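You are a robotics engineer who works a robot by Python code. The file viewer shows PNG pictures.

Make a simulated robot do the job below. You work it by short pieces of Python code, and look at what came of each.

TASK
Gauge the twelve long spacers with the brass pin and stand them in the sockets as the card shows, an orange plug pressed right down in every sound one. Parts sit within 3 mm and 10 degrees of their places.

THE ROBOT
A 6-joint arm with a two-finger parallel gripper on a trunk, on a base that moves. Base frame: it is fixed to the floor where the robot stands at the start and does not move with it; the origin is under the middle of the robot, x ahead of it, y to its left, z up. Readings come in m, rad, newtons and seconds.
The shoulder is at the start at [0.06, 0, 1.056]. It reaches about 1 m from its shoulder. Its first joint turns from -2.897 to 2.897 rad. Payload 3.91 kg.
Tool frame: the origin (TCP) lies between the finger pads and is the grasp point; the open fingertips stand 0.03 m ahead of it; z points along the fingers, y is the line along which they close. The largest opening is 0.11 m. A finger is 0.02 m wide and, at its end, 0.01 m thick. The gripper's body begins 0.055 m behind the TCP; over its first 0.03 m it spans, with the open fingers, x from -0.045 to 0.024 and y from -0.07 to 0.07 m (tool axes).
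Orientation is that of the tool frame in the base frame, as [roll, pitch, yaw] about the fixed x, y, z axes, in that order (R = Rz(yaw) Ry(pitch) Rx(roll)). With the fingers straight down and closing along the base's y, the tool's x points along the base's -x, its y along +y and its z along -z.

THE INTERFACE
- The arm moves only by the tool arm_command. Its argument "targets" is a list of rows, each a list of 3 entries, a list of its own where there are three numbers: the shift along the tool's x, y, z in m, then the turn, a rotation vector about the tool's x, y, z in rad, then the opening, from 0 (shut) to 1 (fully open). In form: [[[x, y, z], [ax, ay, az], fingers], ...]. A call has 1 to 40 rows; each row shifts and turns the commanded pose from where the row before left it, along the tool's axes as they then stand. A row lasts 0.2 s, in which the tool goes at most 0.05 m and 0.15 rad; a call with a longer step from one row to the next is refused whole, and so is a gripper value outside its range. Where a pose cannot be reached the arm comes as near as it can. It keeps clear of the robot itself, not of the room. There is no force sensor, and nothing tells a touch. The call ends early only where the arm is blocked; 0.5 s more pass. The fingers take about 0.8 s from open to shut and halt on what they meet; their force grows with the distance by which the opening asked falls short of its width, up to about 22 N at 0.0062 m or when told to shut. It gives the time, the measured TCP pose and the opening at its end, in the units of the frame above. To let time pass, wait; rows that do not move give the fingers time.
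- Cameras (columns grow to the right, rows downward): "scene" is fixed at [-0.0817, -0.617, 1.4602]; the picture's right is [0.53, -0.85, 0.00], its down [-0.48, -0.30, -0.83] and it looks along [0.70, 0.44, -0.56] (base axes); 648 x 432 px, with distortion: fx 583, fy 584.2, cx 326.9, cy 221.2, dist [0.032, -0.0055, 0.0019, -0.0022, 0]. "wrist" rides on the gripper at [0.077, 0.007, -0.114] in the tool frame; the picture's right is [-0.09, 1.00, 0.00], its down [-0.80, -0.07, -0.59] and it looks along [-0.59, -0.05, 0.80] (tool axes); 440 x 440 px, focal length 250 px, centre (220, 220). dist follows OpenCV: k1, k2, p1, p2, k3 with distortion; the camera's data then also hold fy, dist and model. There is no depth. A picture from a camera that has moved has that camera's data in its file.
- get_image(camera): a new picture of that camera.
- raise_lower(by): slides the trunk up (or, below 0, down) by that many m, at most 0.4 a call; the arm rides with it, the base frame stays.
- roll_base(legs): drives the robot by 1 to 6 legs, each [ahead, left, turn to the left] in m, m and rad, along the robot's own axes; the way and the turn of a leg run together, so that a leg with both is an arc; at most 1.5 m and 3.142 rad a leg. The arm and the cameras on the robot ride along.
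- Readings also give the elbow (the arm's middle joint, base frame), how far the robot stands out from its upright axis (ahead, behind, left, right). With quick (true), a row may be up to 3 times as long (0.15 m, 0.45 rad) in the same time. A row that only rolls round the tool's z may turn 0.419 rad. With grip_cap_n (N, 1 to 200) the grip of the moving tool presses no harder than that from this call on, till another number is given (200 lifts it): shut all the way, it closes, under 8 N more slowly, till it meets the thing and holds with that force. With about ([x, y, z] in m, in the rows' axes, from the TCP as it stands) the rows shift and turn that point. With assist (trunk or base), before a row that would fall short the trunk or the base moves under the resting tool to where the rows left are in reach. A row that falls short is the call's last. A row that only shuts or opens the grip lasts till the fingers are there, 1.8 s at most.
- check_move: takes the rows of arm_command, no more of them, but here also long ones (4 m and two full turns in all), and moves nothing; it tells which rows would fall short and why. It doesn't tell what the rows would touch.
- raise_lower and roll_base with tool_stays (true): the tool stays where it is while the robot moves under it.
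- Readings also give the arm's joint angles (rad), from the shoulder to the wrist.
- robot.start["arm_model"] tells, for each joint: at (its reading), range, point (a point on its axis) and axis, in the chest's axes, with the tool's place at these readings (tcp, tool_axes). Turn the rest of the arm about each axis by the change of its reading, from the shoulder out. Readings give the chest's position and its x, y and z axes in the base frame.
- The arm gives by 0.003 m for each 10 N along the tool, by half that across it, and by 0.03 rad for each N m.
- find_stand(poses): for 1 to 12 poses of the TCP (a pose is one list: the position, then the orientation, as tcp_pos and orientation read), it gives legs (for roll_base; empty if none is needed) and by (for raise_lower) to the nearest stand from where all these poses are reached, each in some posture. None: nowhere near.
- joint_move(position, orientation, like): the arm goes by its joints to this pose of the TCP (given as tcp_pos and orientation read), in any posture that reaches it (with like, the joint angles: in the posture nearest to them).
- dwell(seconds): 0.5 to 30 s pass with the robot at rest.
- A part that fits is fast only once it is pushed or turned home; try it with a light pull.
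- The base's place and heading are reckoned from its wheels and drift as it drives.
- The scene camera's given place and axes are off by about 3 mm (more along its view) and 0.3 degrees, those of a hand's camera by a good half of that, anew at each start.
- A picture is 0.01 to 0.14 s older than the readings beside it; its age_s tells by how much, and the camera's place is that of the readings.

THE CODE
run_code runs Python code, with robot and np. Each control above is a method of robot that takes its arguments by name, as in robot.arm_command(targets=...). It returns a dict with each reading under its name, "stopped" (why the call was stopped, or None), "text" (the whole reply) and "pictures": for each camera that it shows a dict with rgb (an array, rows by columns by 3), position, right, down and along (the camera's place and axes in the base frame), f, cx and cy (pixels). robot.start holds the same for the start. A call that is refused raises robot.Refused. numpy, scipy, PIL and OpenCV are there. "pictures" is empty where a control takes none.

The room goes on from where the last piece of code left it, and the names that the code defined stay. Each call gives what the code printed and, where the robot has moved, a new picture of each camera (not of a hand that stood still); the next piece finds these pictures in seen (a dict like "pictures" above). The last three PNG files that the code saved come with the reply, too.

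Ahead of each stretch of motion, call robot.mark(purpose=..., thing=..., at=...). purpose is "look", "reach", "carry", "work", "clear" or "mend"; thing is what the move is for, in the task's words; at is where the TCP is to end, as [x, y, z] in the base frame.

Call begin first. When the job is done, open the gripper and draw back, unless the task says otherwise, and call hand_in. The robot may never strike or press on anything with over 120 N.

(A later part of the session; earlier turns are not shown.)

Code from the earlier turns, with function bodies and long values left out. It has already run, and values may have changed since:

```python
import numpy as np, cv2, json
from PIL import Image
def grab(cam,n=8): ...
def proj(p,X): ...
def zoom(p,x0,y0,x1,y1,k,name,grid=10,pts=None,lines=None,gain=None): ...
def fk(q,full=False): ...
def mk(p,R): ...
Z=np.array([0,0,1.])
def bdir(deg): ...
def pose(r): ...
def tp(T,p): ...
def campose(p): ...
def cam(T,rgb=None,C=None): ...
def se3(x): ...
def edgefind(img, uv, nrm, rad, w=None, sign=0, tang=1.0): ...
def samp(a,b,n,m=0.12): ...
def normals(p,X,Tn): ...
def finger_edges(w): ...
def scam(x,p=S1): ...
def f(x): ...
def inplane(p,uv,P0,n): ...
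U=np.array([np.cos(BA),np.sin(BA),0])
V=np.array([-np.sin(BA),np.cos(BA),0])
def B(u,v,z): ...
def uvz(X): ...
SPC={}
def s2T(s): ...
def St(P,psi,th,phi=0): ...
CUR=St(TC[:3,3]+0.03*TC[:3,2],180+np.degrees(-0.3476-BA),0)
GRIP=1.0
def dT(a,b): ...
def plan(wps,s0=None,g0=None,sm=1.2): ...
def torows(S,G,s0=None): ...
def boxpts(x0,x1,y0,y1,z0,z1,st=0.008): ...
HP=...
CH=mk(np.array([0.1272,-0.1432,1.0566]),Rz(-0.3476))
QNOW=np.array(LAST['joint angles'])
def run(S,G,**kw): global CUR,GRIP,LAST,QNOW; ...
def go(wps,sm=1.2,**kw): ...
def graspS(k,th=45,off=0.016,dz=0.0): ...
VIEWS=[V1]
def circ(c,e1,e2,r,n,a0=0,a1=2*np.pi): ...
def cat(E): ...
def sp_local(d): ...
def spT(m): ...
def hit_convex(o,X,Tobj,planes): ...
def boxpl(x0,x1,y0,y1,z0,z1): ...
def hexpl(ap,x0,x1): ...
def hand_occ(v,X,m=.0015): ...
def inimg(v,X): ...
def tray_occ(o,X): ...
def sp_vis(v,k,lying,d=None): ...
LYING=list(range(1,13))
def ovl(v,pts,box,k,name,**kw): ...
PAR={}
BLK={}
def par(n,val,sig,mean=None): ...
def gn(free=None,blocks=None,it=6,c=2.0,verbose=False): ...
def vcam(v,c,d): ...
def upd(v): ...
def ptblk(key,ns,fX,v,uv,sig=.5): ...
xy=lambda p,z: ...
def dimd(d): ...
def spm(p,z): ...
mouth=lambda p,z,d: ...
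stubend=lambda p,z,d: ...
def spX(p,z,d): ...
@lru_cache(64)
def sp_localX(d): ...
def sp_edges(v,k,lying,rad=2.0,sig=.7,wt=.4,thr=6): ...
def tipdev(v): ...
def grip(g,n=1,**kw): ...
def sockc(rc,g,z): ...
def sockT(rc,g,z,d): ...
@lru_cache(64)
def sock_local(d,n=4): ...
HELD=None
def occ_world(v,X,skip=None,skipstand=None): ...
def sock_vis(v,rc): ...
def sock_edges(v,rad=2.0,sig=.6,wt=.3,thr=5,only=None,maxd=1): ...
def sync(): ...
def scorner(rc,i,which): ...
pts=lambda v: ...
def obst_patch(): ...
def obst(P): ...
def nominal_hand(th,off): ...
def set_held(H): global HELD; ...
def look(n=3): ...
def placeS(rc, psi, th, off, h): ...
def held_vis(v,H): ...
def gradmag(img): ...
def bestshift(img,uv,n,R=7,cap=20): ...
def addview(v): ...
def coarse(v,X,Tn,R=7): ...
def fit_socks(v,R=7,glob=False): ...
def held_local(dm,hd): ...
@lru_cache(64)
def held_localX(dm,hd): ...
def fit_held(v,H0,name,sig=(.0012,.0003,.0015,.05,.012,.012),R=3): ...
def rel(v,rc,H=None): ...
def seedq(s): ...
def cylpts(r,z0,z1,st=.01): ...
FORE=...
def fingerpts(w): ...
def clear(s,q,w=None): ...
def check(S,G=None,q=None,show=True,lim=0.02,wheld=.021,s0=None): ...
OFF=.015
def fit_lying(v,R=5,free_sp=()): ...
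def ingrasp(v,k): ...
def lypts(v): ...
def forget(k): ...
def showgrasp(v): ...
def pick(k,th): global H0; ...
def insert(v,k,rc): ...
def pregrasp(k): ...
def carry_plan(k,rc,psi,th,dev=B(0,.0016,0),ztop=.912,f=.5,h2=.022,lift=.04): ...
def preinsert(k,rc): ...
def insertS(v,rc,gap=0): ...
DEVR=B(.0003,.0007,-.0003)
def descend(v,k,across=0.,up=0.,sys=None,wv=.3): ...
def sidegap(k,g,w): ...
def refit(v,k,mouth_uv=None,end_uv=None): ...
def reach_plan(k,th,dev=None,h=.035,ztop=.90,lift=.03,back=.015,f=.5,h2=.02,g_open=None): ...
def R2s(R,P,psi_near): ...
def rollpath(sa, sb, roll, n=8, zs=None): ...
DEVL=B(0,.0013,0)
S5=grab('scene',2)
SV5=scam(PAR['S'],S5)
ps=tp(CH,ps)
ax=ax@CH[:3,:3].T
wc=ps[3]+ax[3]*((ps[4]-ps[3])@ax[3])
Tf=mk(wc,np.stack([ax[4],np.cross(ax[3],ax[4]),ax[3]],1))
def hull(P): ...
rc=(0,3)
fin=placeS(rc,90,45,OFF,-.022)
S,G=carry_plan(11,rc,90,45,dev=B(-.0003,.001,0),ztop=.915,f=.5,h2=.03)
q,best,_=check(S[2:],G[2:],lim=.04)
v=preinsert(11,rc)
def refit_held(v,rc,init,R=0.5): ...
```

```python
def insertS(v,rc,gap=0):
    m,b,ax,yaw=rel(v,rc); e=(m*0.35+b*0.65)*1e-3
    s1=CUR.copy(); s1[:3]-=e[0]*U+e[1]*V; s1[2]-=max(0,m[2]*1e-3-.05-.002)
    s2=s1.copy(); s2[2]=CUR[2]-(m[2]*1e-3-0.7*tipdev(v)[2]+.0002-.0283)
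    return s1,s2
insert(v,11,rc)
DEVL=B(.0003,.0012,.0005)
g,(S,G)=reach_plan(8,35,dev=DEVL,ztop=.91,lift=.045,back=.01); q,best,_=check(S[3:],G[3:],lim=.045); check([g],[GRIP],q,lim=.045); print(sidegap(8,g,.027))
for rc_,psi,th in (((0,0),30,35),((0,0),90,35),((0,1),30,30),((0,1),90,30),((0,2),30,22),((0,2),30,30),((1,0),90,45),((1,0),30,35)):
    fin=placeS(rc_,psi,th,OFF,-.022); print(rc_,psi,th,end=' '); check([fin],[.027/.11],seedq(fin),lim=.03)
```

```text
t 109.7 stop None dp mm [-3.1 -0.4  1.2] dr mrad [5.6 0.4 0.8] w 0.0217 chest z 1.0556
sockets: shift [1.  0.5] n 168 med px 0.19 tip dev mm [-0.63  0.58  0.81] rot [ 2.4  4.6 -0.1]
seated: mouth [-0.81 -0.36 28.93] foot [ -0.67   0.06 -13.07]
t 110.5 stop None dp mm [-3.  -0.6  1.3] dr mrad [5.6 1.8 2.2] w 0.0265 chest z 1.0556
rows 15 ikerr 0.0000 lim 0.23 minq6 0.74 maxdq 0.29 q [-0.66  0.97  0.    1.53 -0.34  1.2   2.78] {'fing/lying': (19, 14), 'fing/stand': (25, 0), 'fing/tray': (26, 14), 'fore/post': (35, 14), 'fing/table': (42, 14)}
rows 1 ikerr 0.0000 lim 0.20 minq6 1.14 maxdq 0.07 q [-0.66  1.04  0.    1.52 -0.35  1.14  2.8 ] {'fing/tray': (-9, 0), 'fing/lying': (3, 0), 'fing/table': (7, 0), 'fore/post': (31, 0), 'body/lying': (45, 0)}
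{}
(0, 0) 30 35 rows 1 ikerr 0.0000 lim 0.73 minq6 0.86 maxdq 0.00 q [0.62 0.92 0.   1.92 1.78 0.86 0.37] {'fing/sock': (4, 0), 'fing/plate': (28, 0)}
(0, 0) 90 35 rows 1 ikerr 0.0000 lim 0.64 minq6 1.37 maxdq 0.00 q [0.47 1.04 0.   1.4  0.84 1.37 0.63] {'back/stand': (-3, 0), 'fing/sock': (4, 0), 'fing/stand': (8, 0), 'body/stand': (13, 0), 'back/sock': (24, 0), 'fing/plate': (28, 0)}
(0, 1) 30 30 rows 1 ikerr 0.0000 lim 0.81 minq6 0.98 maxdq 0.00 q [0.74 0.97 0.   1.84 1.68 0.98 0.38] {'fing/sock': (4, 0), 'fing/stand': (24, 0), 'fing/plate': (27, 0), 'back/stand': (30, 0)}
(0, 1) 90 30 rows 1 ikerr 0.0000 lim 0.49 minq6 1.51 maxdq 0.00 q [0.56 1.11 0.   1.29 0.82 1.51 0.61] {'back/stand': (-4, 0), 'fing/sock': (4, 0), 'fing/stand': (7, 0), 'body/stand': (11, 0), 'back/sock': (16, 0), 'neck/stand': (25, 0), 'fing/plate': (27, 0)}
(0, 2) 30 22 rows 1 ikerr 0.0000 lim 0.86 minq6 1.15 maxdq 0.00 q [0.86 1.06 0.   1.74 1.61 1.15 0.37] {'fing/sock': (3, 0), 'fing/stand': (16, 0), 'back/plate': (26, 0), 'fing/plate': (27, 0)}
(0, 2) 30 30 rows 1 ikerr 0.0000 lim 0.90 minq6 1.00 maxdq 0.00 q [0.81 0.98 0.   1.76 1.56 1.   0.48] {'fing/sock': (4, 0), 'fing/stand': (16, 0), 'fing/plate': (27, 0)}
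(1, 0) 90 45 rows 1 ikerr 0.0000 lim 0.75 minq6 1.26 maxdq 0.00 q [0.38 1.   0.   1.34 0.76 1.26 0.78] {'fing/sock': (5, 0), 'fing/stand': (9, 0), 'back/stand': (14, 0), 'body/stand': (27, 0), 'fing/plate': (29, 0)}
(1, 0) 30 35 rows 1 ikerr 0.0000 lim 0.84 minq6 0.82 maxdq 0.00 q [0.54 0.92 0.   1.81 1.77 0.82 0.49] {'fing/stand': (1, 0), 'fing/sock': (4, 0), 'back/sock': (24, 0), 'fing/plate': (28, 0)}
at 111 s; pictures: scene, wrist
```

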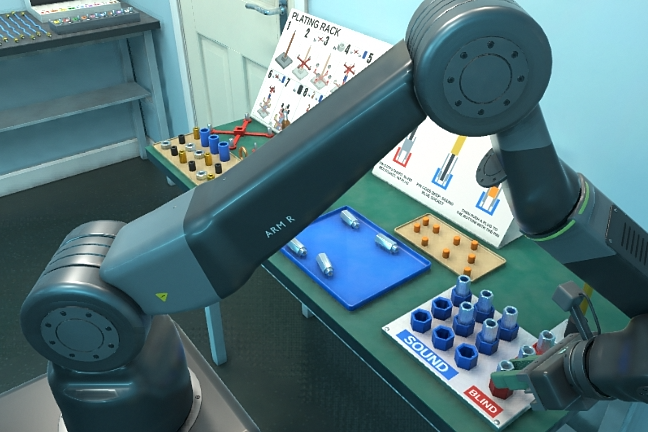

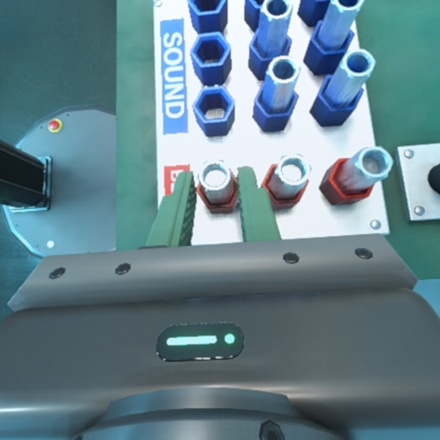

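```python
def reach_plan(k,th,dev=None,h=.035,ztop=.90,lift=.03,back=.015,f=.5,h2=.02,g_open=None,v2=.85):
    g=graspS(k,th,OFF); g[:3]-=DEVR if dev is None else dev; above=g.copy(); above[2]+=h
    lean=-bdir(CUR[3]); out=CUR.copy(); out[:3]+=lift*Z+back*lean
    m2=above.copy(); m2[2]+=h2; mid=out+(m2-out)*f; mid[2]=ztop
    return g,plan([(out,.4),(mid,.9,g_open),(m2,v2),(above,.3)])
g,(S,G)=reach_plan(8,35,dev=DEVL,ztop=.905,lift=.045,back=.01,f=.72,v2=.55); q,best,_=check(S[3:],G[3:],lim=.045)
assert min(best.values())>.015
robot.mark(purpose="reach",thing="long spacer",at=[float(x) for x in s2T(g)[:3,3]])
run(S,G); v=pregrasp(8)
```

```text
rows 17 ikerr 0.0000 lim 0.23 minq6 0.73 maxdq 0.30 q [-0.66  0.97  0.    1.53 -0.34  1.2   2.78] {'fing/lying': (19, 16), 'fing/stand': (24, 0), 'fing/tray': (26, 16), 'fore/post': (35, 16), 'fing/table': (42, 16)}
t 115.4 stop None dp mm [-3.5 -0.4  0.4] dr mrad [ 4.2  3.4 -5.3] w 0.0265 chest z 1.0572
lying: shift [0.5 3. ] n 173 tip dev mm [ 0.35  0.96 -1.39] rot [-1.2  2.6 -1.8]
tips in spacer frame (along, across, up) mm [-15.2  -0.1  33.1] yaw err deg 0.1
at 115 s; pictures: scene, wrist, a.png
```

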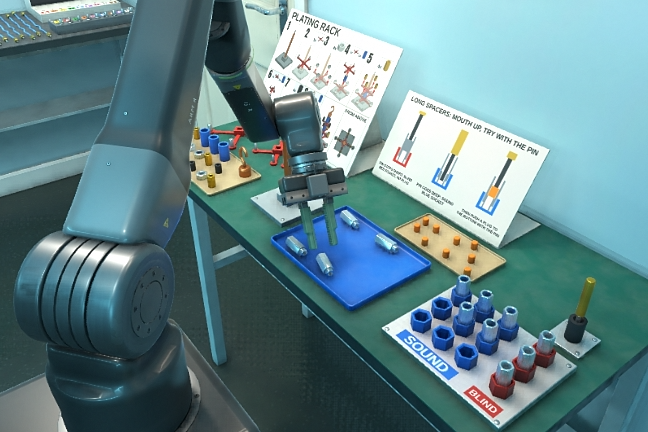

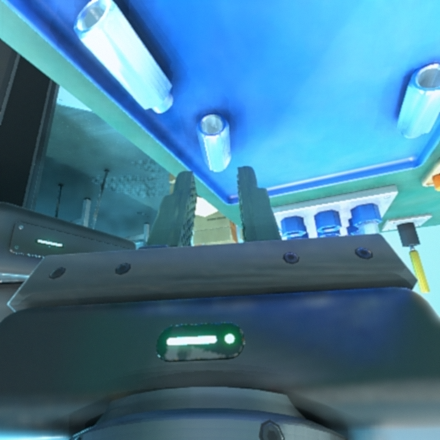

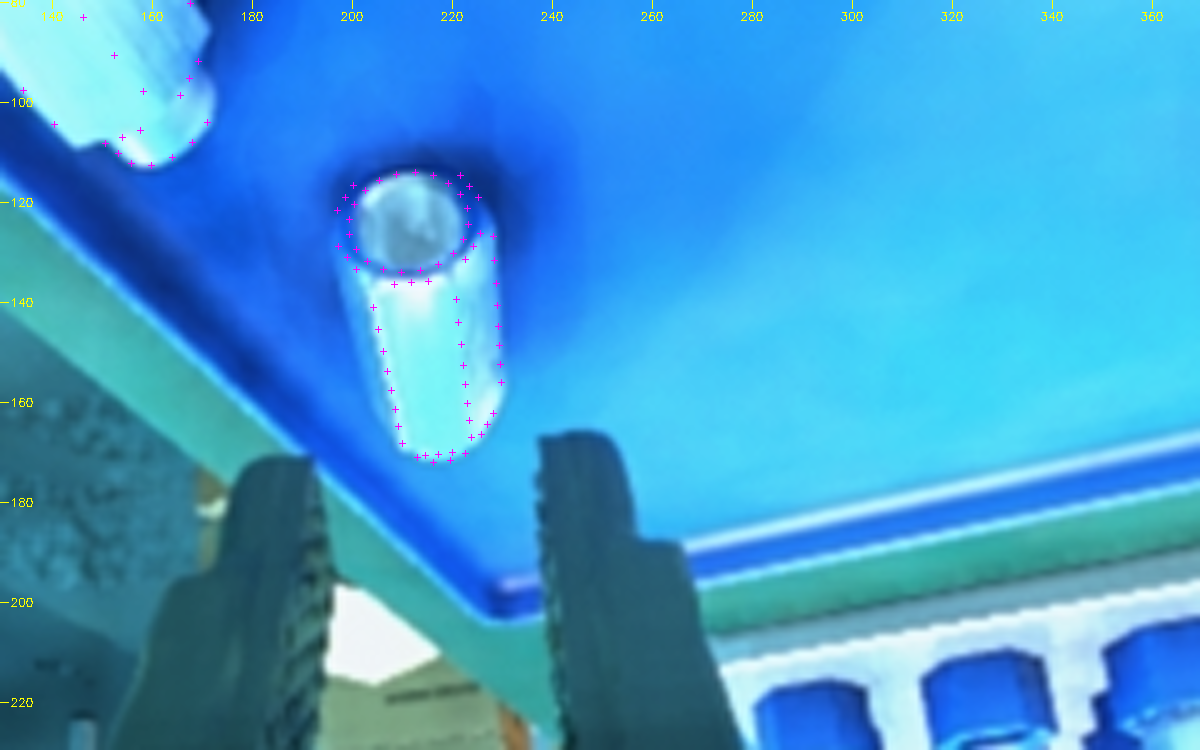

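```python
w=descend(v,8,up=-.0004,sys=DEVL,wv=.5)
```

```text
t 116.7 stop None dp mm [-1.   1.7 -1.2] dr mrad [ 4.2  3.4 -5.3] w 0.0265 chest z 1.0572
lying: shift [1. 1.] n 116 tip dev mm [ 0.83  2.19 -0.38] rot [ 1.2 -1.1 -0.2]
tips in spacer frame (along, across, up) mm [-14.1  -0.1  -0.3] yaw err deg -0.0
at 117 s; pictures: scene, wrist, a.png, b.png
```

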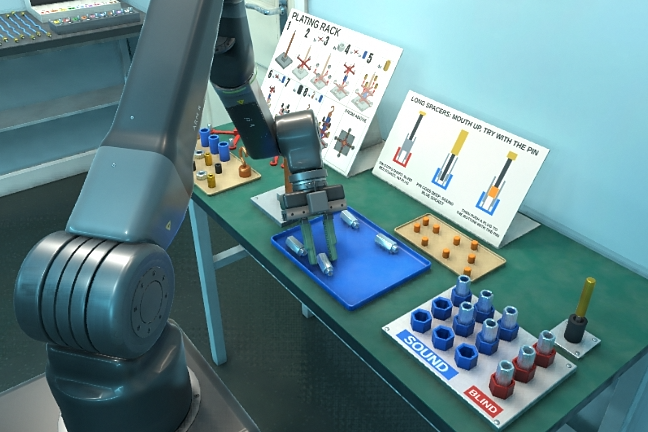

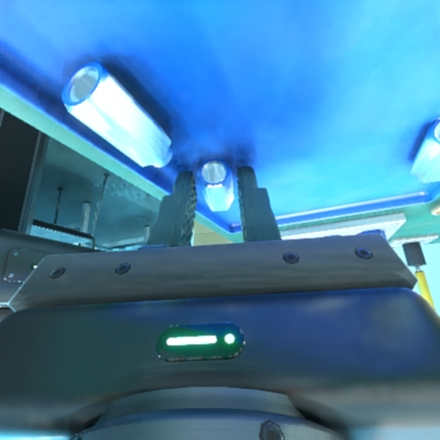

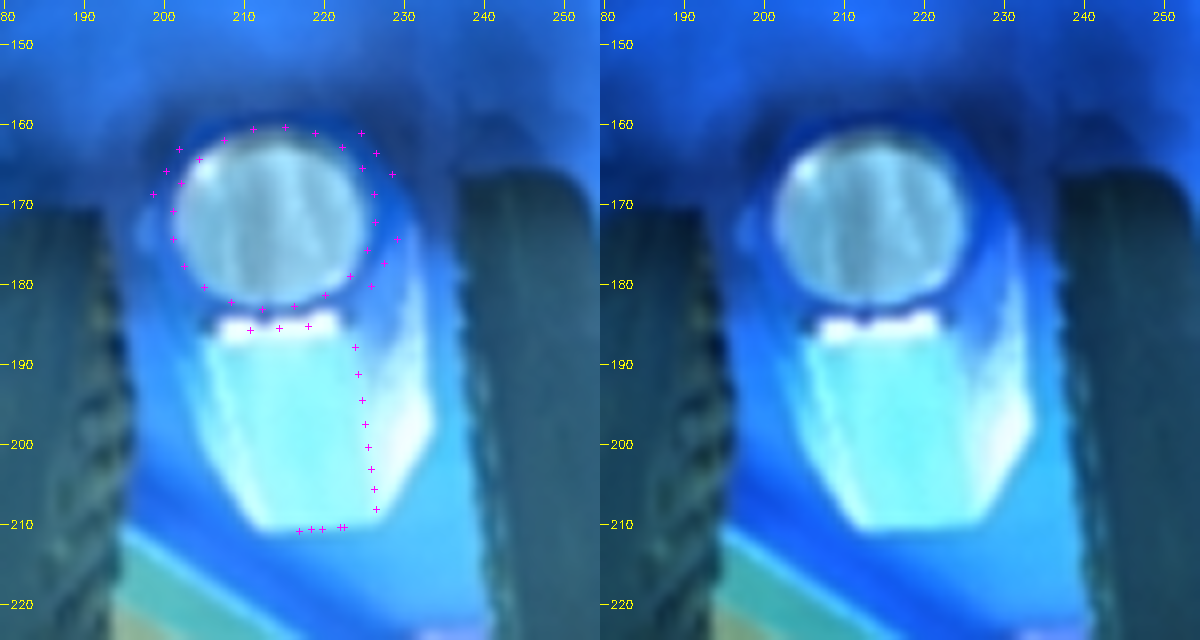

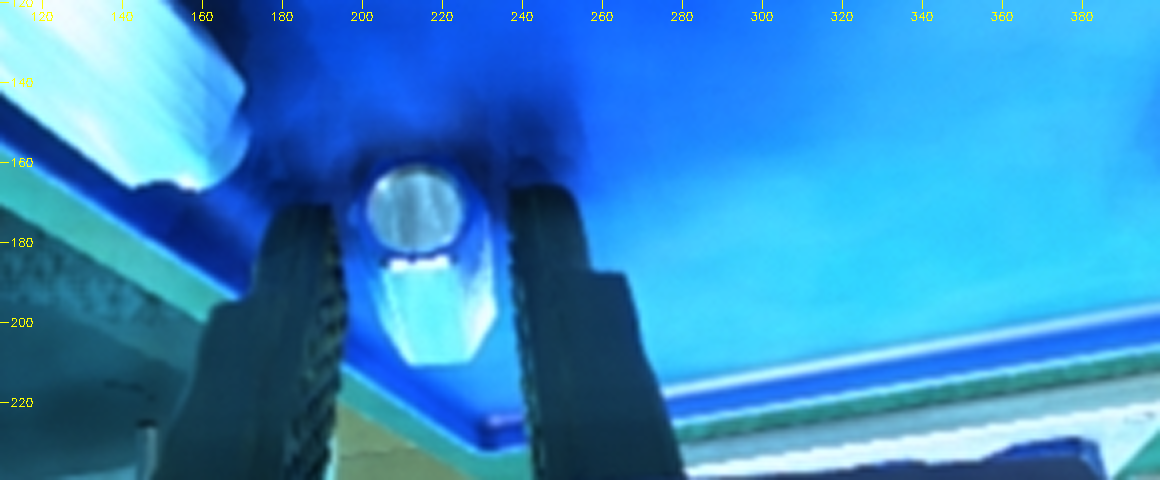

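```python
def carry_plan(k,rc,psi,th,dev=B(0,.0016,0),ztop=.912,f=.5,h2=.022,lift=.04,psimid=None,thmid=None,v1=.9):
    pre=placeS(rc,psi,th,OFF,.008); pre[:3]-=dev
    up=CUR.copy(); up[2]+=lift
    m2=pre.copy(); m2[2]+=h2; mid=up+(m2-up)*f; mid[2]=ztop
    if psimid is not None: mid[3]=psimid
    if thmid is not None: mid[4]=thmid
    return plan([(up,.4),(mid,v1),(m2,.8),(pre,.25)])
rc=(0,0)
for pm,tm in ((None,None),(72,-20),(75,-35)):
    S,G=carry_plan(8,rc,30,35,dev=B(-.0003,.0007,0),ztop=.905,f=.65,psimid=pm,thmid=tm); check(S[2:],G[2:],lim=.035)
```

```text
rows 18 ikerr 0.0000 lim 0.20 minq6 0.51 maxdq 0.28 q [0.6  0.82 0.   1.93 1.71 0.84 0.48] {'fing/lying': (22, 0), 'fing/tray': (29, 0), 'fing/sock': (34, 17), 'fing/stand': (34, 17)}
rows 20 ikerr 0.0000 lim 0.20 minq6 0.67 maxdq 0.26 q [0.6  0.82 0.   1.93 1.71 0.84 0.48] {'fing/lying': (22, 0), 'fing/tray': (28, 0), 'fing/sock': (34, 19), 'fing/stand': (34, 19)}
rows 22 ikerr 0.0000 lim 0.20 minq6 0.65 maxdq 0.26 q [0.6  0.82 0.   1.93 1.71 0.84 0.48] {'fing/lying': (20, 0), 'fing/tray': (27, 0), 'fing/sock': (34, 21), 'fing/stand': (34, 21)}
at 117 s; pictures: none, as the robot has not moved
```

```python
def preinsert(k,rc,init=None,R=2):
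    v=look(); nm='h%d_%d'%(k,len(VIEWS))
    if init is not None: par(nm,np.array(init,float),(.0012,.0003,.0015,.05,.012,.012))
    Hf=fit_held(v,H0,nm,R=R); set_held(Hf(PAR[nm])); v['held']=HELD; fit_socks(v)
    m,b,ax,yaw=rel(v,rc); print('mouth',m.round(2),'hex foot',b.round(2),'axis',ax.round(4),'yaw %.1f'%yaw)
    a=zoom(v,180,145,255,235,8,None,pts=np.vstack([v['heldpts'],pts(v)]),gain=1.5);b=zoom(v,180,145,255,235,8,None,gain=1.5); Image.fromarray(np.hstack([a,b])).save('a.png'); return v
pick(8,35)
S,G=carry_plan(8,rc,30,35,dev=B(-.0003,.0005,0),ztop=.905,f=.65,psimid=70,thmid=-20); q,best,_=check(S[2:],G[2:],lim=.035)
fin=placeS(rc,30,35,OFF,-.022)
robot.mark(purpose="carry",thing="long spacer to a blue socket",at=[float(x) for x in s2T(fin)[:3,3]])
run(S,G); v=preinsert(8,rc,init=[-.0007,0,.0005,0,0,0])
```

```text
t 117.5 stop None dp mm [-1.3  1.  -0.9] dr mrad [ 2.   3.3 -1.7] w 0.0212 chest z 1.0572
rows 20 ikerr 0.0000 lim 0.20 minq6 0.67 maxdq 0.26 q [0.6  0.82 0.   1.93 1.72 0.84 0.48] {'held/sock': (7, 19), 'held/tray': (24, 0), 'fing/tray': (28, 0), 'held/lying': (31, 0), 'held/plate': (31, 19), 'fing/sock': (34, 19), 'fing/lying': (34, 0)}
t 122.8 stop None dp mm [-0.9  0.5  1.9] dr mrad [ 2.8  3.8 -0.2] w 0.0212 chest z 1.0561
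held: n 52 med px 0.25 mm [-0.25 -0.01  1.03] deg [ 0.79 -0.36  0.38] sd [ 0.8  0.1  0.4 21.8  7.5  6.8]
sockets: shift [-1.   0.5] n 117 med px 0.15 tip dev mm [ 0.04 -0.28  1.21] rot [-0.5  0.9  0.6]
mouth [-0.65 -1.28 58.96] hex foot [-0.26 -1.36 16.96] axis [-0.0094  0.0018  1.    ] yaw -149.3
at 123 s; pictures: scene, wrist, a.png
```

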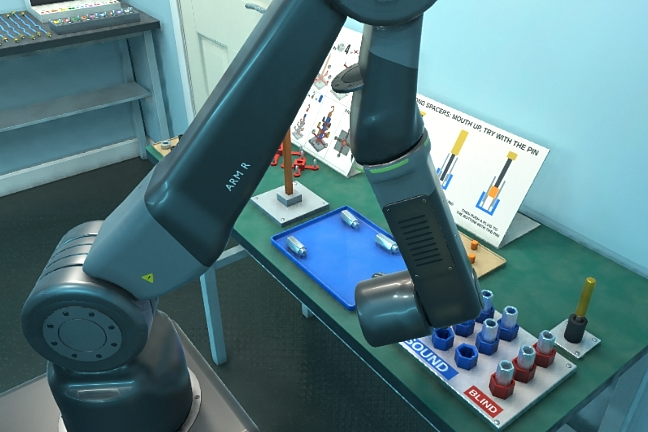

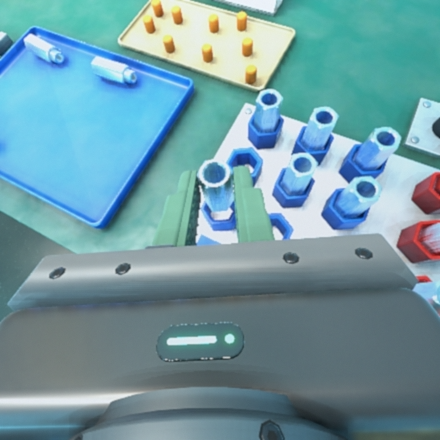

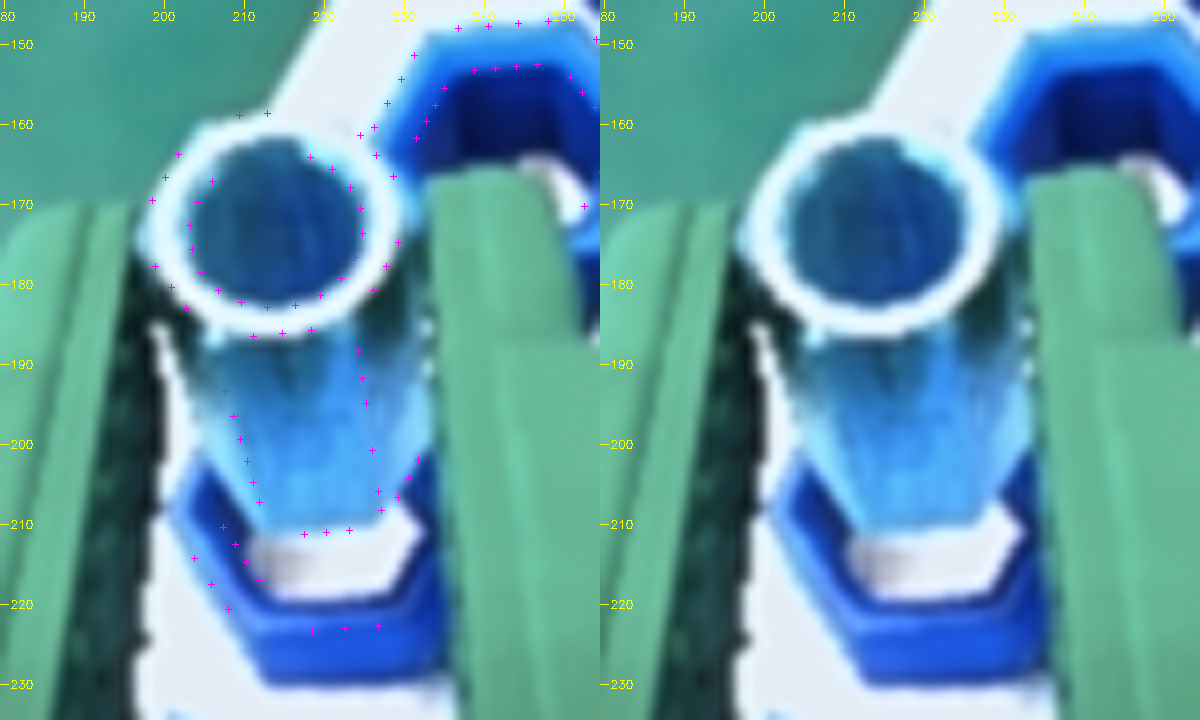

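```python
insert(v,8,rc)
for i,w_ in enumerate(VIEWS):
    if 's' in w_ and w_['s'][4]>0: print(i,np.round(uvz(w_['position']),3),np.round(w_['s'][3:5]),end='; ')
for k in LYING: print(k,uvz(SPC[k][:3]),SPC[k][3],uvz(graspS(k,30,OFF)[:3]))
```

```text
t 124.5 stop None dp mm [-1.3 -0.7  1. ] dr mrad [-0.3 -0.2 -3.9] w 0.0212 chest z 1.0561
sockets: shift [0.  0.5] n 125 med px 0.12 tip dev mm [0.14 0.04 1.53] rot [-0.6  0.2  0.8]
seated: mouth [-0.14  0.37 29.27] foot [  0.22   0.28 -12.73]
t 125.2 stop None dp mm [-0.6  0.9  1.3] dr mrad [ 0.8  0.4 -2.1] w 0.0272 chest z 1.0561
1 [ 0.735 -0.202  0.913] [265.  42.]; 2 [ 0.728 -0.194  0.868] [263.  42.]; 3 [ 0.728 -0.193  0.868] [263.  42.]; 7 [ 0.696 -0.18   0.869] [268.  42.]; 8 [ 0.696 -0.18   0.907] [268.  42.]; 9 [ 0.711 -0.191  0.869] [264.  42.]; 12 [ 0.616 -0.183  0.905] [266.  42.]; 13 [ 0.615 -0.185  0.869] [266.  42.]; 16 [ 0.698 -0.107  0.905] [268.  42.]; 17 [ 0.696 -0.106  0.867] [268.  42.]; 20 [ 0.627 -0.104  0.906] [258.  42.]; 21 [ 0.627 -0.103  0.869] [258.  42.]; 24 [ 0.688 -0.045  0.904] [262.  42.]; 25 [ 0.702 -0.048  0.869] [267.  42.]; 28 [ 0.609 -0.025  0.904] [254.  42.]; 29 [ 0.611 -0.025  0.869] [254.  42.]; 32 [0.683 0.147 0.896] [88. 45.]; 33 [0.683 0.148 0.862] [88. 45.]; 36 [0.687 0.19  0.921] [71. 35.]; 37 [0.688 0.191 0.887] [71. 35.]; 1 [0.7574 0.1541 0.8124] 82.96372480001983 [0.7556 0.1392 0.8124]
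4 [0.6216 0.1467 0.8124] 87.92611831790207 [0.6211 0.1317 0.8124]
5 [0.7579 0.0512 0.8124] 93.12623988128496 [0.7587 0.0363 0.8124]
at 125 s; pictures: scene, wrist
```

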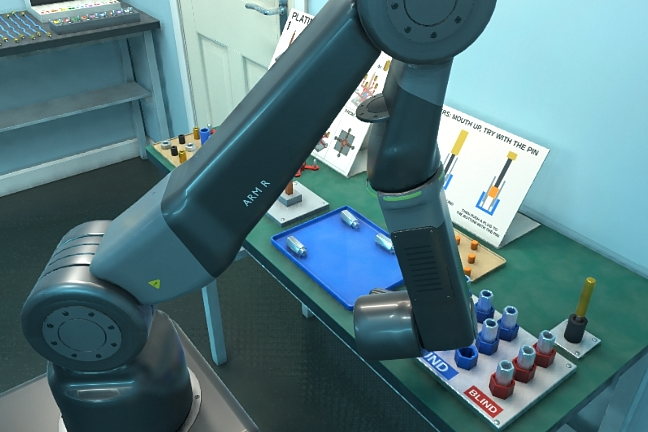

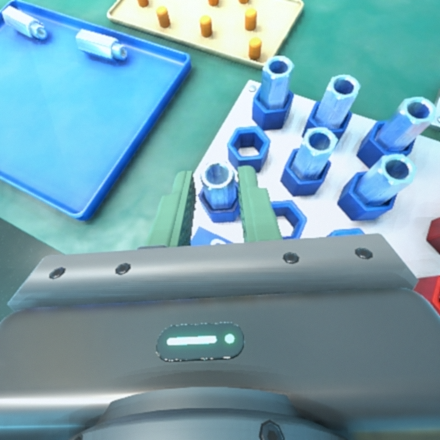

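```python
def wall(v,us,zs,v0,v1): return [proj(v,np.array([B(u,v0,z),B(u,v1,z)])) for u,z in zip(us,zs)]
a=zoom(VIEWS[16],20,20,180,180,6,'a.png',lines=wall(VIEWS[16],[.7795,.7825,.7795],[.814,.814,.8034],-.02,.15),gain=1.5)
b=zoom(VIEWS[28],240,40,340,160,8,'b.png',lines=wall(VIEWS[28],[.5995,.5965,.5995],[.814,.814,.8034],.07,.17),gain=1.5)
c=zoom(VIEWS[1],160,90,260,210,8,'c.png',lines=wall(VIEWS[1],[.7795,.7825,.7795],[.814,.814,.8034],-.05,.15),gain=1.5)
```

```text
at 125 s; pictures: a.png, b.png, c.png
```

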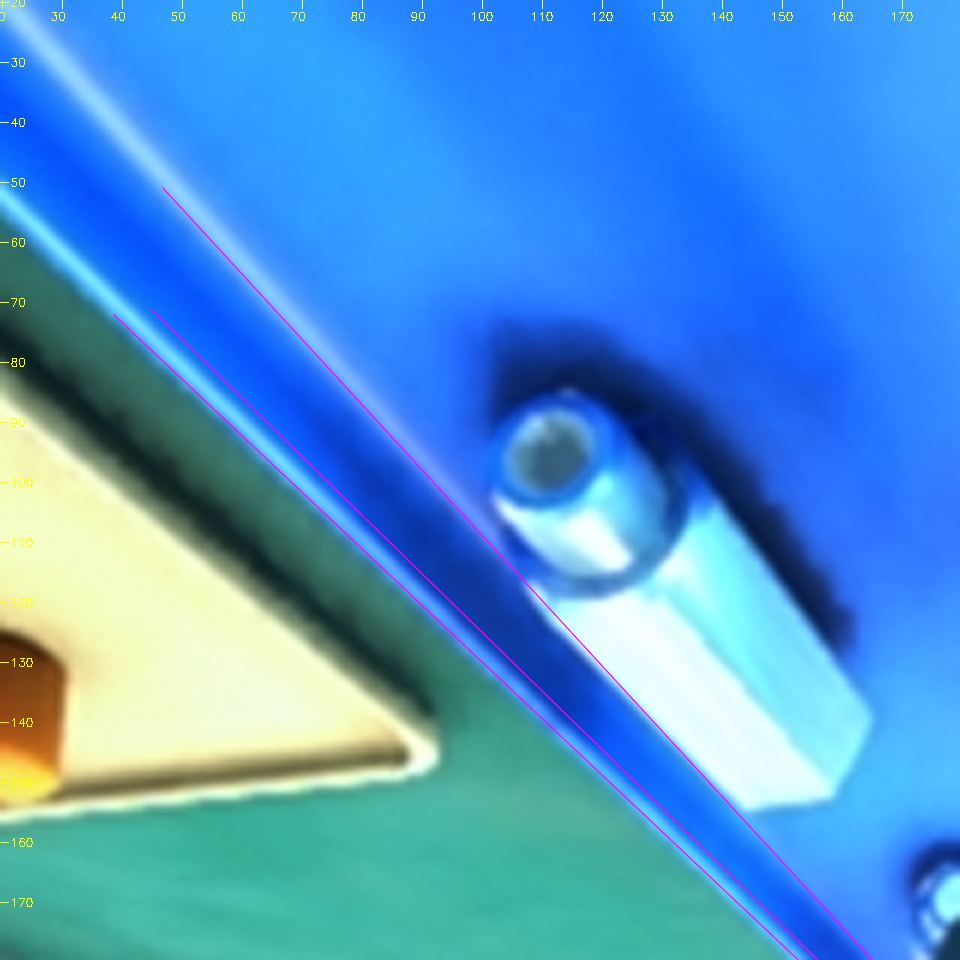

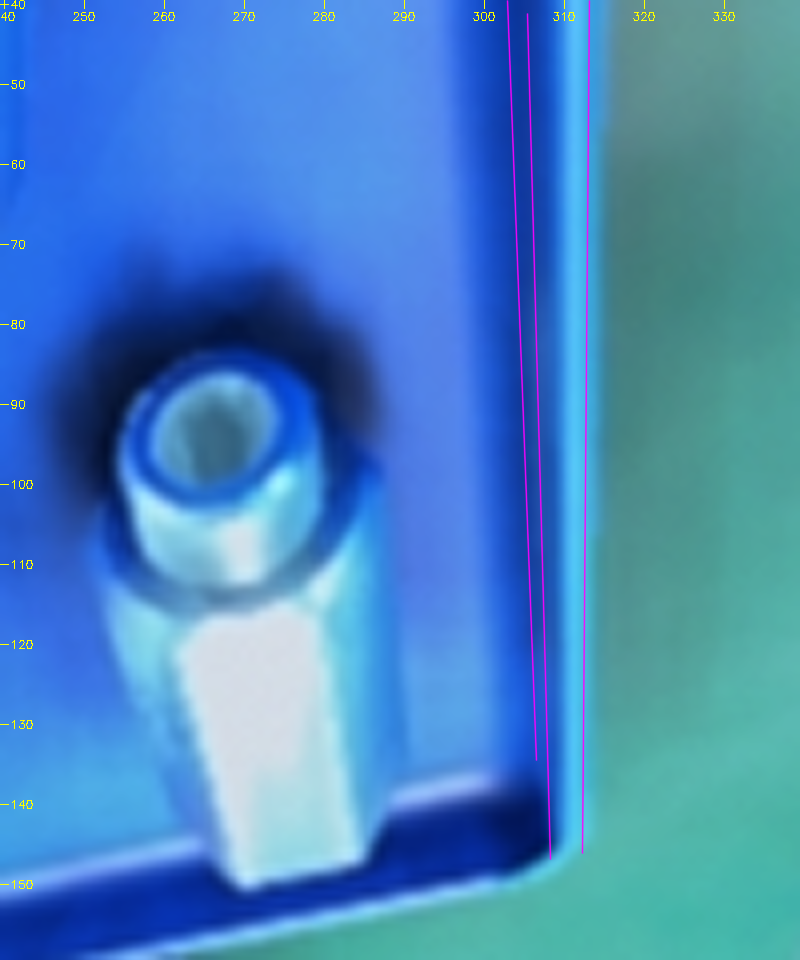

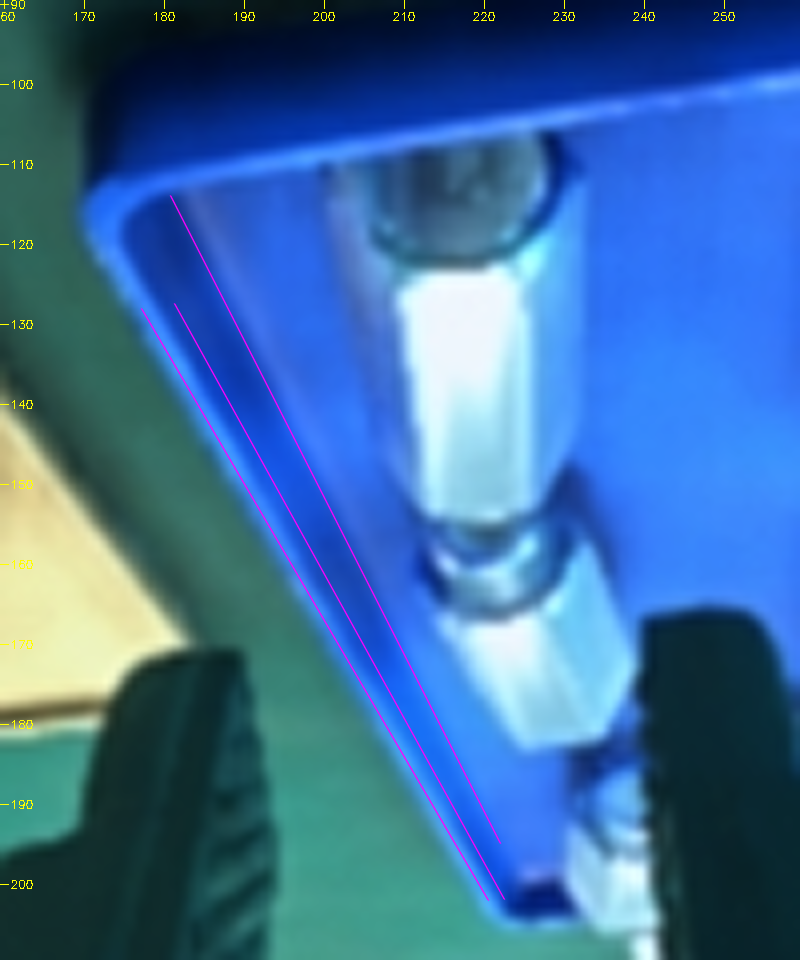

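```python
def reach_plan2(k,th,dev,across=0,h=.035,ztop=.905,lift=.03,back=.015,psimid=70,thmid=-18,v2=.6):
    g=graspS(k,th,OFF); g[:3]+=across*np.cross(Z,bdir(g[3]))-dev; above=g.copy(); above[2]+=h
    lean=-bdir(CUR[3]); out=CUR.copy(); out[:3]+=lift*Z+back*lean
    m2=above.copy(); m2[2]+=.02; mid=out+(m2-out)*.4; mid[2]=ztop; mid[3]=psimid; mid[4]=thmid
    m3=mid+(m2-mid)*.6
    return g,plan([(out,.4),(mid,.9),(m3,.9),(m2,v2),(above,.3)])
DEVL=B(.0005,.0015,0)
g,(S,G)=reach_plan2(5,28,DEVL,across=.0026,h=.03); q,best,_=check(S[3:],G[3:],lim=.045); check([g],[GRIP],q,lim=.045)
assert min(best.values())>.012 and best['fore/post']>.024
robot.mark(purpose="reach",thing="long spacer",at=[float(x) for x in s2T(g)[:3,3]])
run(S,G); v=pregrasp(5)
zoom(v,170,80,290,220,8,'b.png',lines=wall(v,[.780,.783],[.814,.814],-.05,.1),pts=lypts(v),gain=1.3)
```

```text
rows 18 ikerr 0.0000 lim 0.64 minq6 0.70 maxdq 0.33 q [-0.52  1.02  0.    1.38 -0.51  1.05  2.36] {'fing/stand': (13, 0), 'fing/lying': (16, 17), 'fing/tray': (23, 17), 'fing/plugs': (28, 17), 'fore/post': (29, 17), 'fing/table': (39, 17), 'fing/sock': (40, 0)}
rows 1 ikerr 0.0000 lim 0.61 minq6 1.00 maxdq 0.05 q [-0.52  1.07  0.    1.38 -0.52  1.    2.39] {'fing/tray': (-7, 0), 'fing/lying': (0, 0), 'fing/table': (9, 0), 'fing/plugs': (20, 0), 'fore/post': (27, 0)}
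t 130.5 stop None dp mm [-3.1  0.6 -0.7] dr mrad [ 2.5  4.2 -3.3] w 0.0272 chest z 1.0566
lying: shift [2.  4.5] n 92 tip dev mm [-0.84  1.28 -2.11] rot [0.1 1.9 1.1]
tips in spacer frame (along, across, up) mm [-15.1   4.   27.9] yaw err deg -0.0
at 130 s; pictures: scene, wrist, a.png, b.png
```

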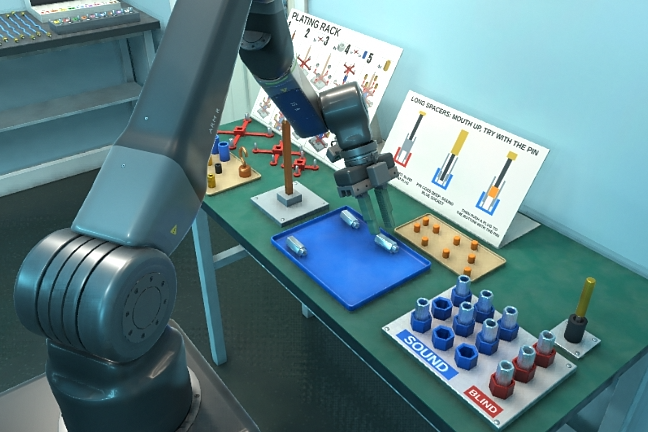

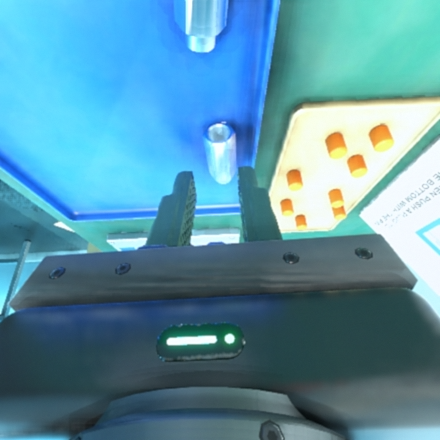

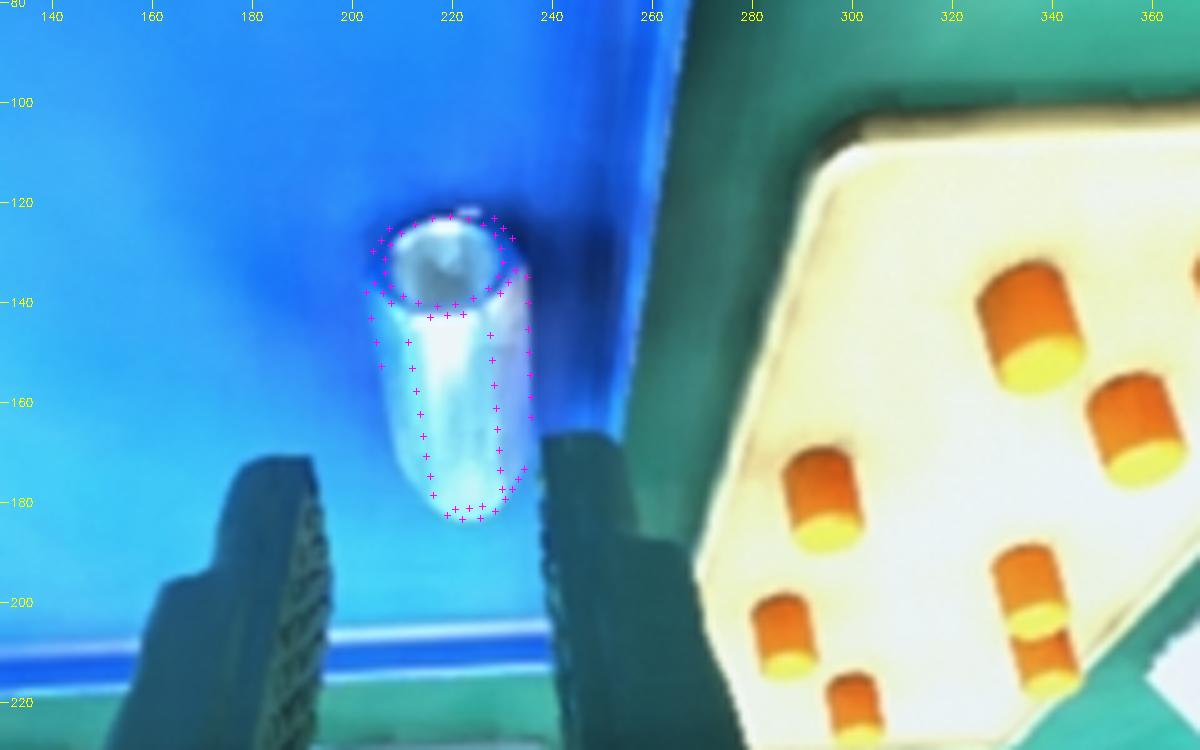

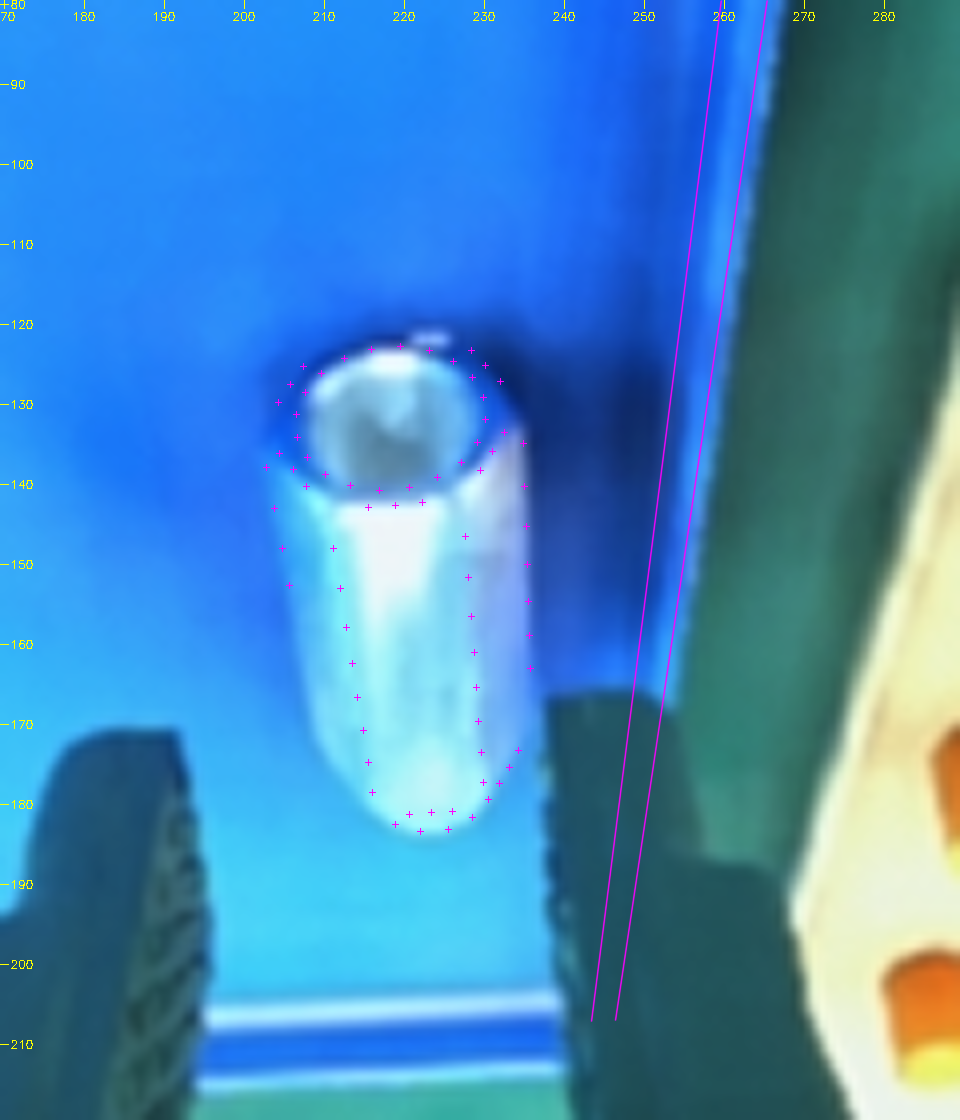

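```python
def tips_in(v,k): return tp(np.linalg.inv(spT(SPC[k])),tp(v['T']@se3(PAR[v['id']]),[0,0,.03]))[0]
def descend2(v,k,across,up,sys):
    Ts=spT(SPC[k]); g=CUR.copy(); g[:3]=tp(Ts,[-OFF-.0003,across,up+.010])[0]-(.5*tipdev(v)+.5*sys)
    go([(g,.2)],sm=.8)
    w=look(2); PAR[w['id']]=PAR[v['id']].copy(); upd(w); fit_lying(w); ingrasp(w,k)
    e=np.array([-OFF-.0003,across,up])-tips_in(w,k); assert abs(e[1])<.002
    g=CUR.copy(); g[:3]+=Ts[:3,:3]@e; m=g.copy(); m[2]+=.007
    go([(m,.1),(g,.12)],sm=.8)
    x=look(2); PAR[x['id']]=PAR[w['id']].copy(); upd(x); fit_lying(x); ingrasp(x,k); showgrasp(x); return x
w=descend2(v,5,.0022,-.0005,DEVL)
```

```text
t 131.8 stop None dp mm [-0.8  0.1  0.6] dr mrad [ 2.5  4.2 -3.3] w 0.0272 chest z 1.0566
lying: shift [-1. -2.] n 89 tip dev mm [-0.24  0.6  -1.29] rot [-0.1  1.3  0.7]
tips in spacer frame (along, across, up) mm [-16.1   2.3   9.3] yaw err deg -0.0
t 133.5 stop None dp mm [-2.4 -1.1  0.7] dr mrad [ 2.5  4.2 -3.3] w 0.0272 chest z 1.0566
lying: shift [ 0.5 -1.5] n 89 tip dev mm [-0.64  0.28 -0.81] rot [0.4 0.7 1.8]
tips in spacer frame (along, across, up) mm [-15.6   2.6  -0. ] yaw err deg -0.1
at 134 s; pictures: scene, wrist, a.png, b.png
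```

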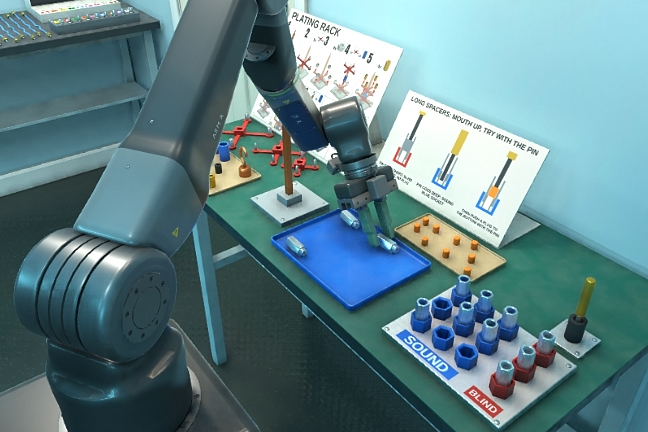

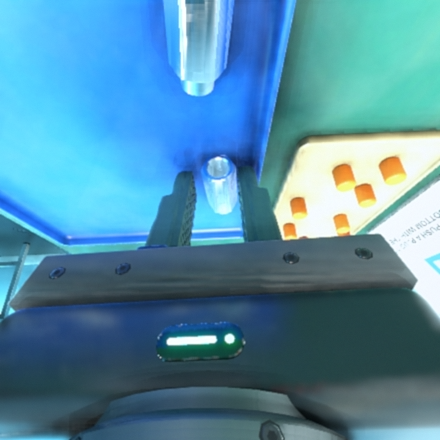

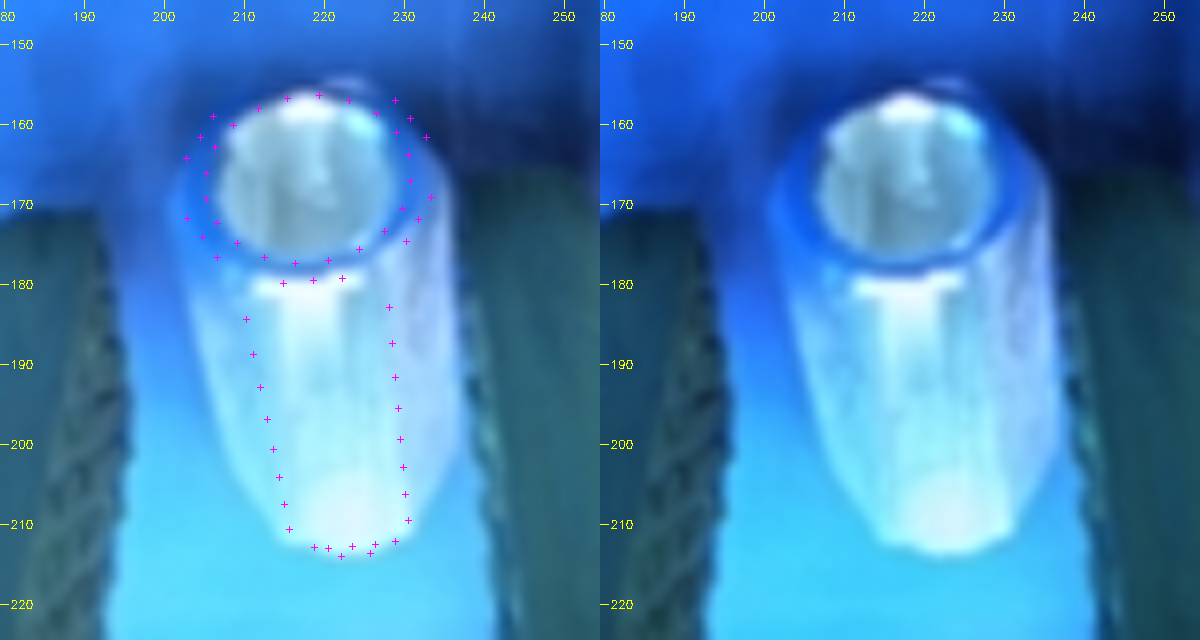

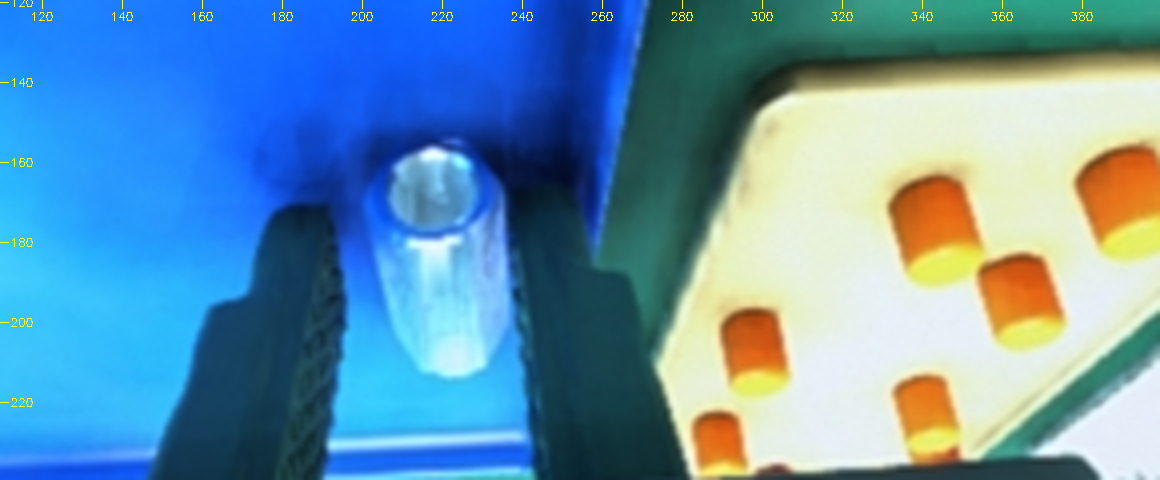

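```python
rc=(0,1); pick(5,28)
S,G=carry_plan(5,rc,30,28,dev=B(0,-.0002,0),ztop=.925,f=.55,psimid=72,thmid=-25,h2=.035); q,best,_=check(S[2:],G[2:],lim=.035)
fin=placeS(rc,30,28,OFF,-.022); check([fin],[.027/.11],q)
assert best['held/stand']>.015 and best['fore/post']>.024 and best['fing/stand']>.012
robot.mark(purpose="carry",thing="long spacer to a blue socket",at=[float(x) for x in s2T(fin)[:3,3]])
run(S,G); v=preinsert(5,rc,init=[.0005,0,.0002,0,0,0])
```

```text
t 134.3 stop None dp mm [-2.3 -1.   1. ] dr mrad [ 4.4  6.1 -3.2] w 0.0215 chest z 1.0566
rows 22 ikerr 0.0000 lim 0.62 minq6 0.83 maxdq 0.15 q [0.75 0.9  0.   1.86 1.65 1.01 0.43] {'held/sock': (7, 21), 'held/stand': (20, 15), 'fing/stand': (24, 21), 'held/tray': (25, 0), 'fing/tray': (30, 0), 'held/plate': (31, 21), 'fore/post': (34, 0), 'fing/sock': (34, 21), 'fing/plugs': (35, 0)}
rows 1 ikerr 0.0000 lim 0.79 minq6 1.01 maxdq 0.09 q [0.75 0.99 0.   1.84 1.69 1.02 0.35] {'held/sock': (-17, 0), 'held/plate': (1, 0), 'fing/sock': (4, 0), 'held/table': (11, 0), 'fing/stand': (14, 0)}
t 140.2 stop None dp mm [-3.  -0.8  1.8] dr mrad [1.6 3.4 2.4] w 0.0211 chest z 1.056
held: n 54 med px 0.27 mm [ 0.66 -0.   -0.15] deg [-0.84  0.38  0.49] sd [ 0.7  0.1  0.5 20.5  7.6  6.7]
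sockets: shift [0.5 0. ] n 110 med px 0.16 tip dev mm [-1.    0.1   0.94] rot [1.9 0.8 1.3]
mouth [-0.85  0.46 59.6 ] hex foot [-0.92  0.1  17.6 ] axis [0.0018 0.0085 1.    ] yaw -150.8
at 140 s; pictures: scene, wrist, a.png
```

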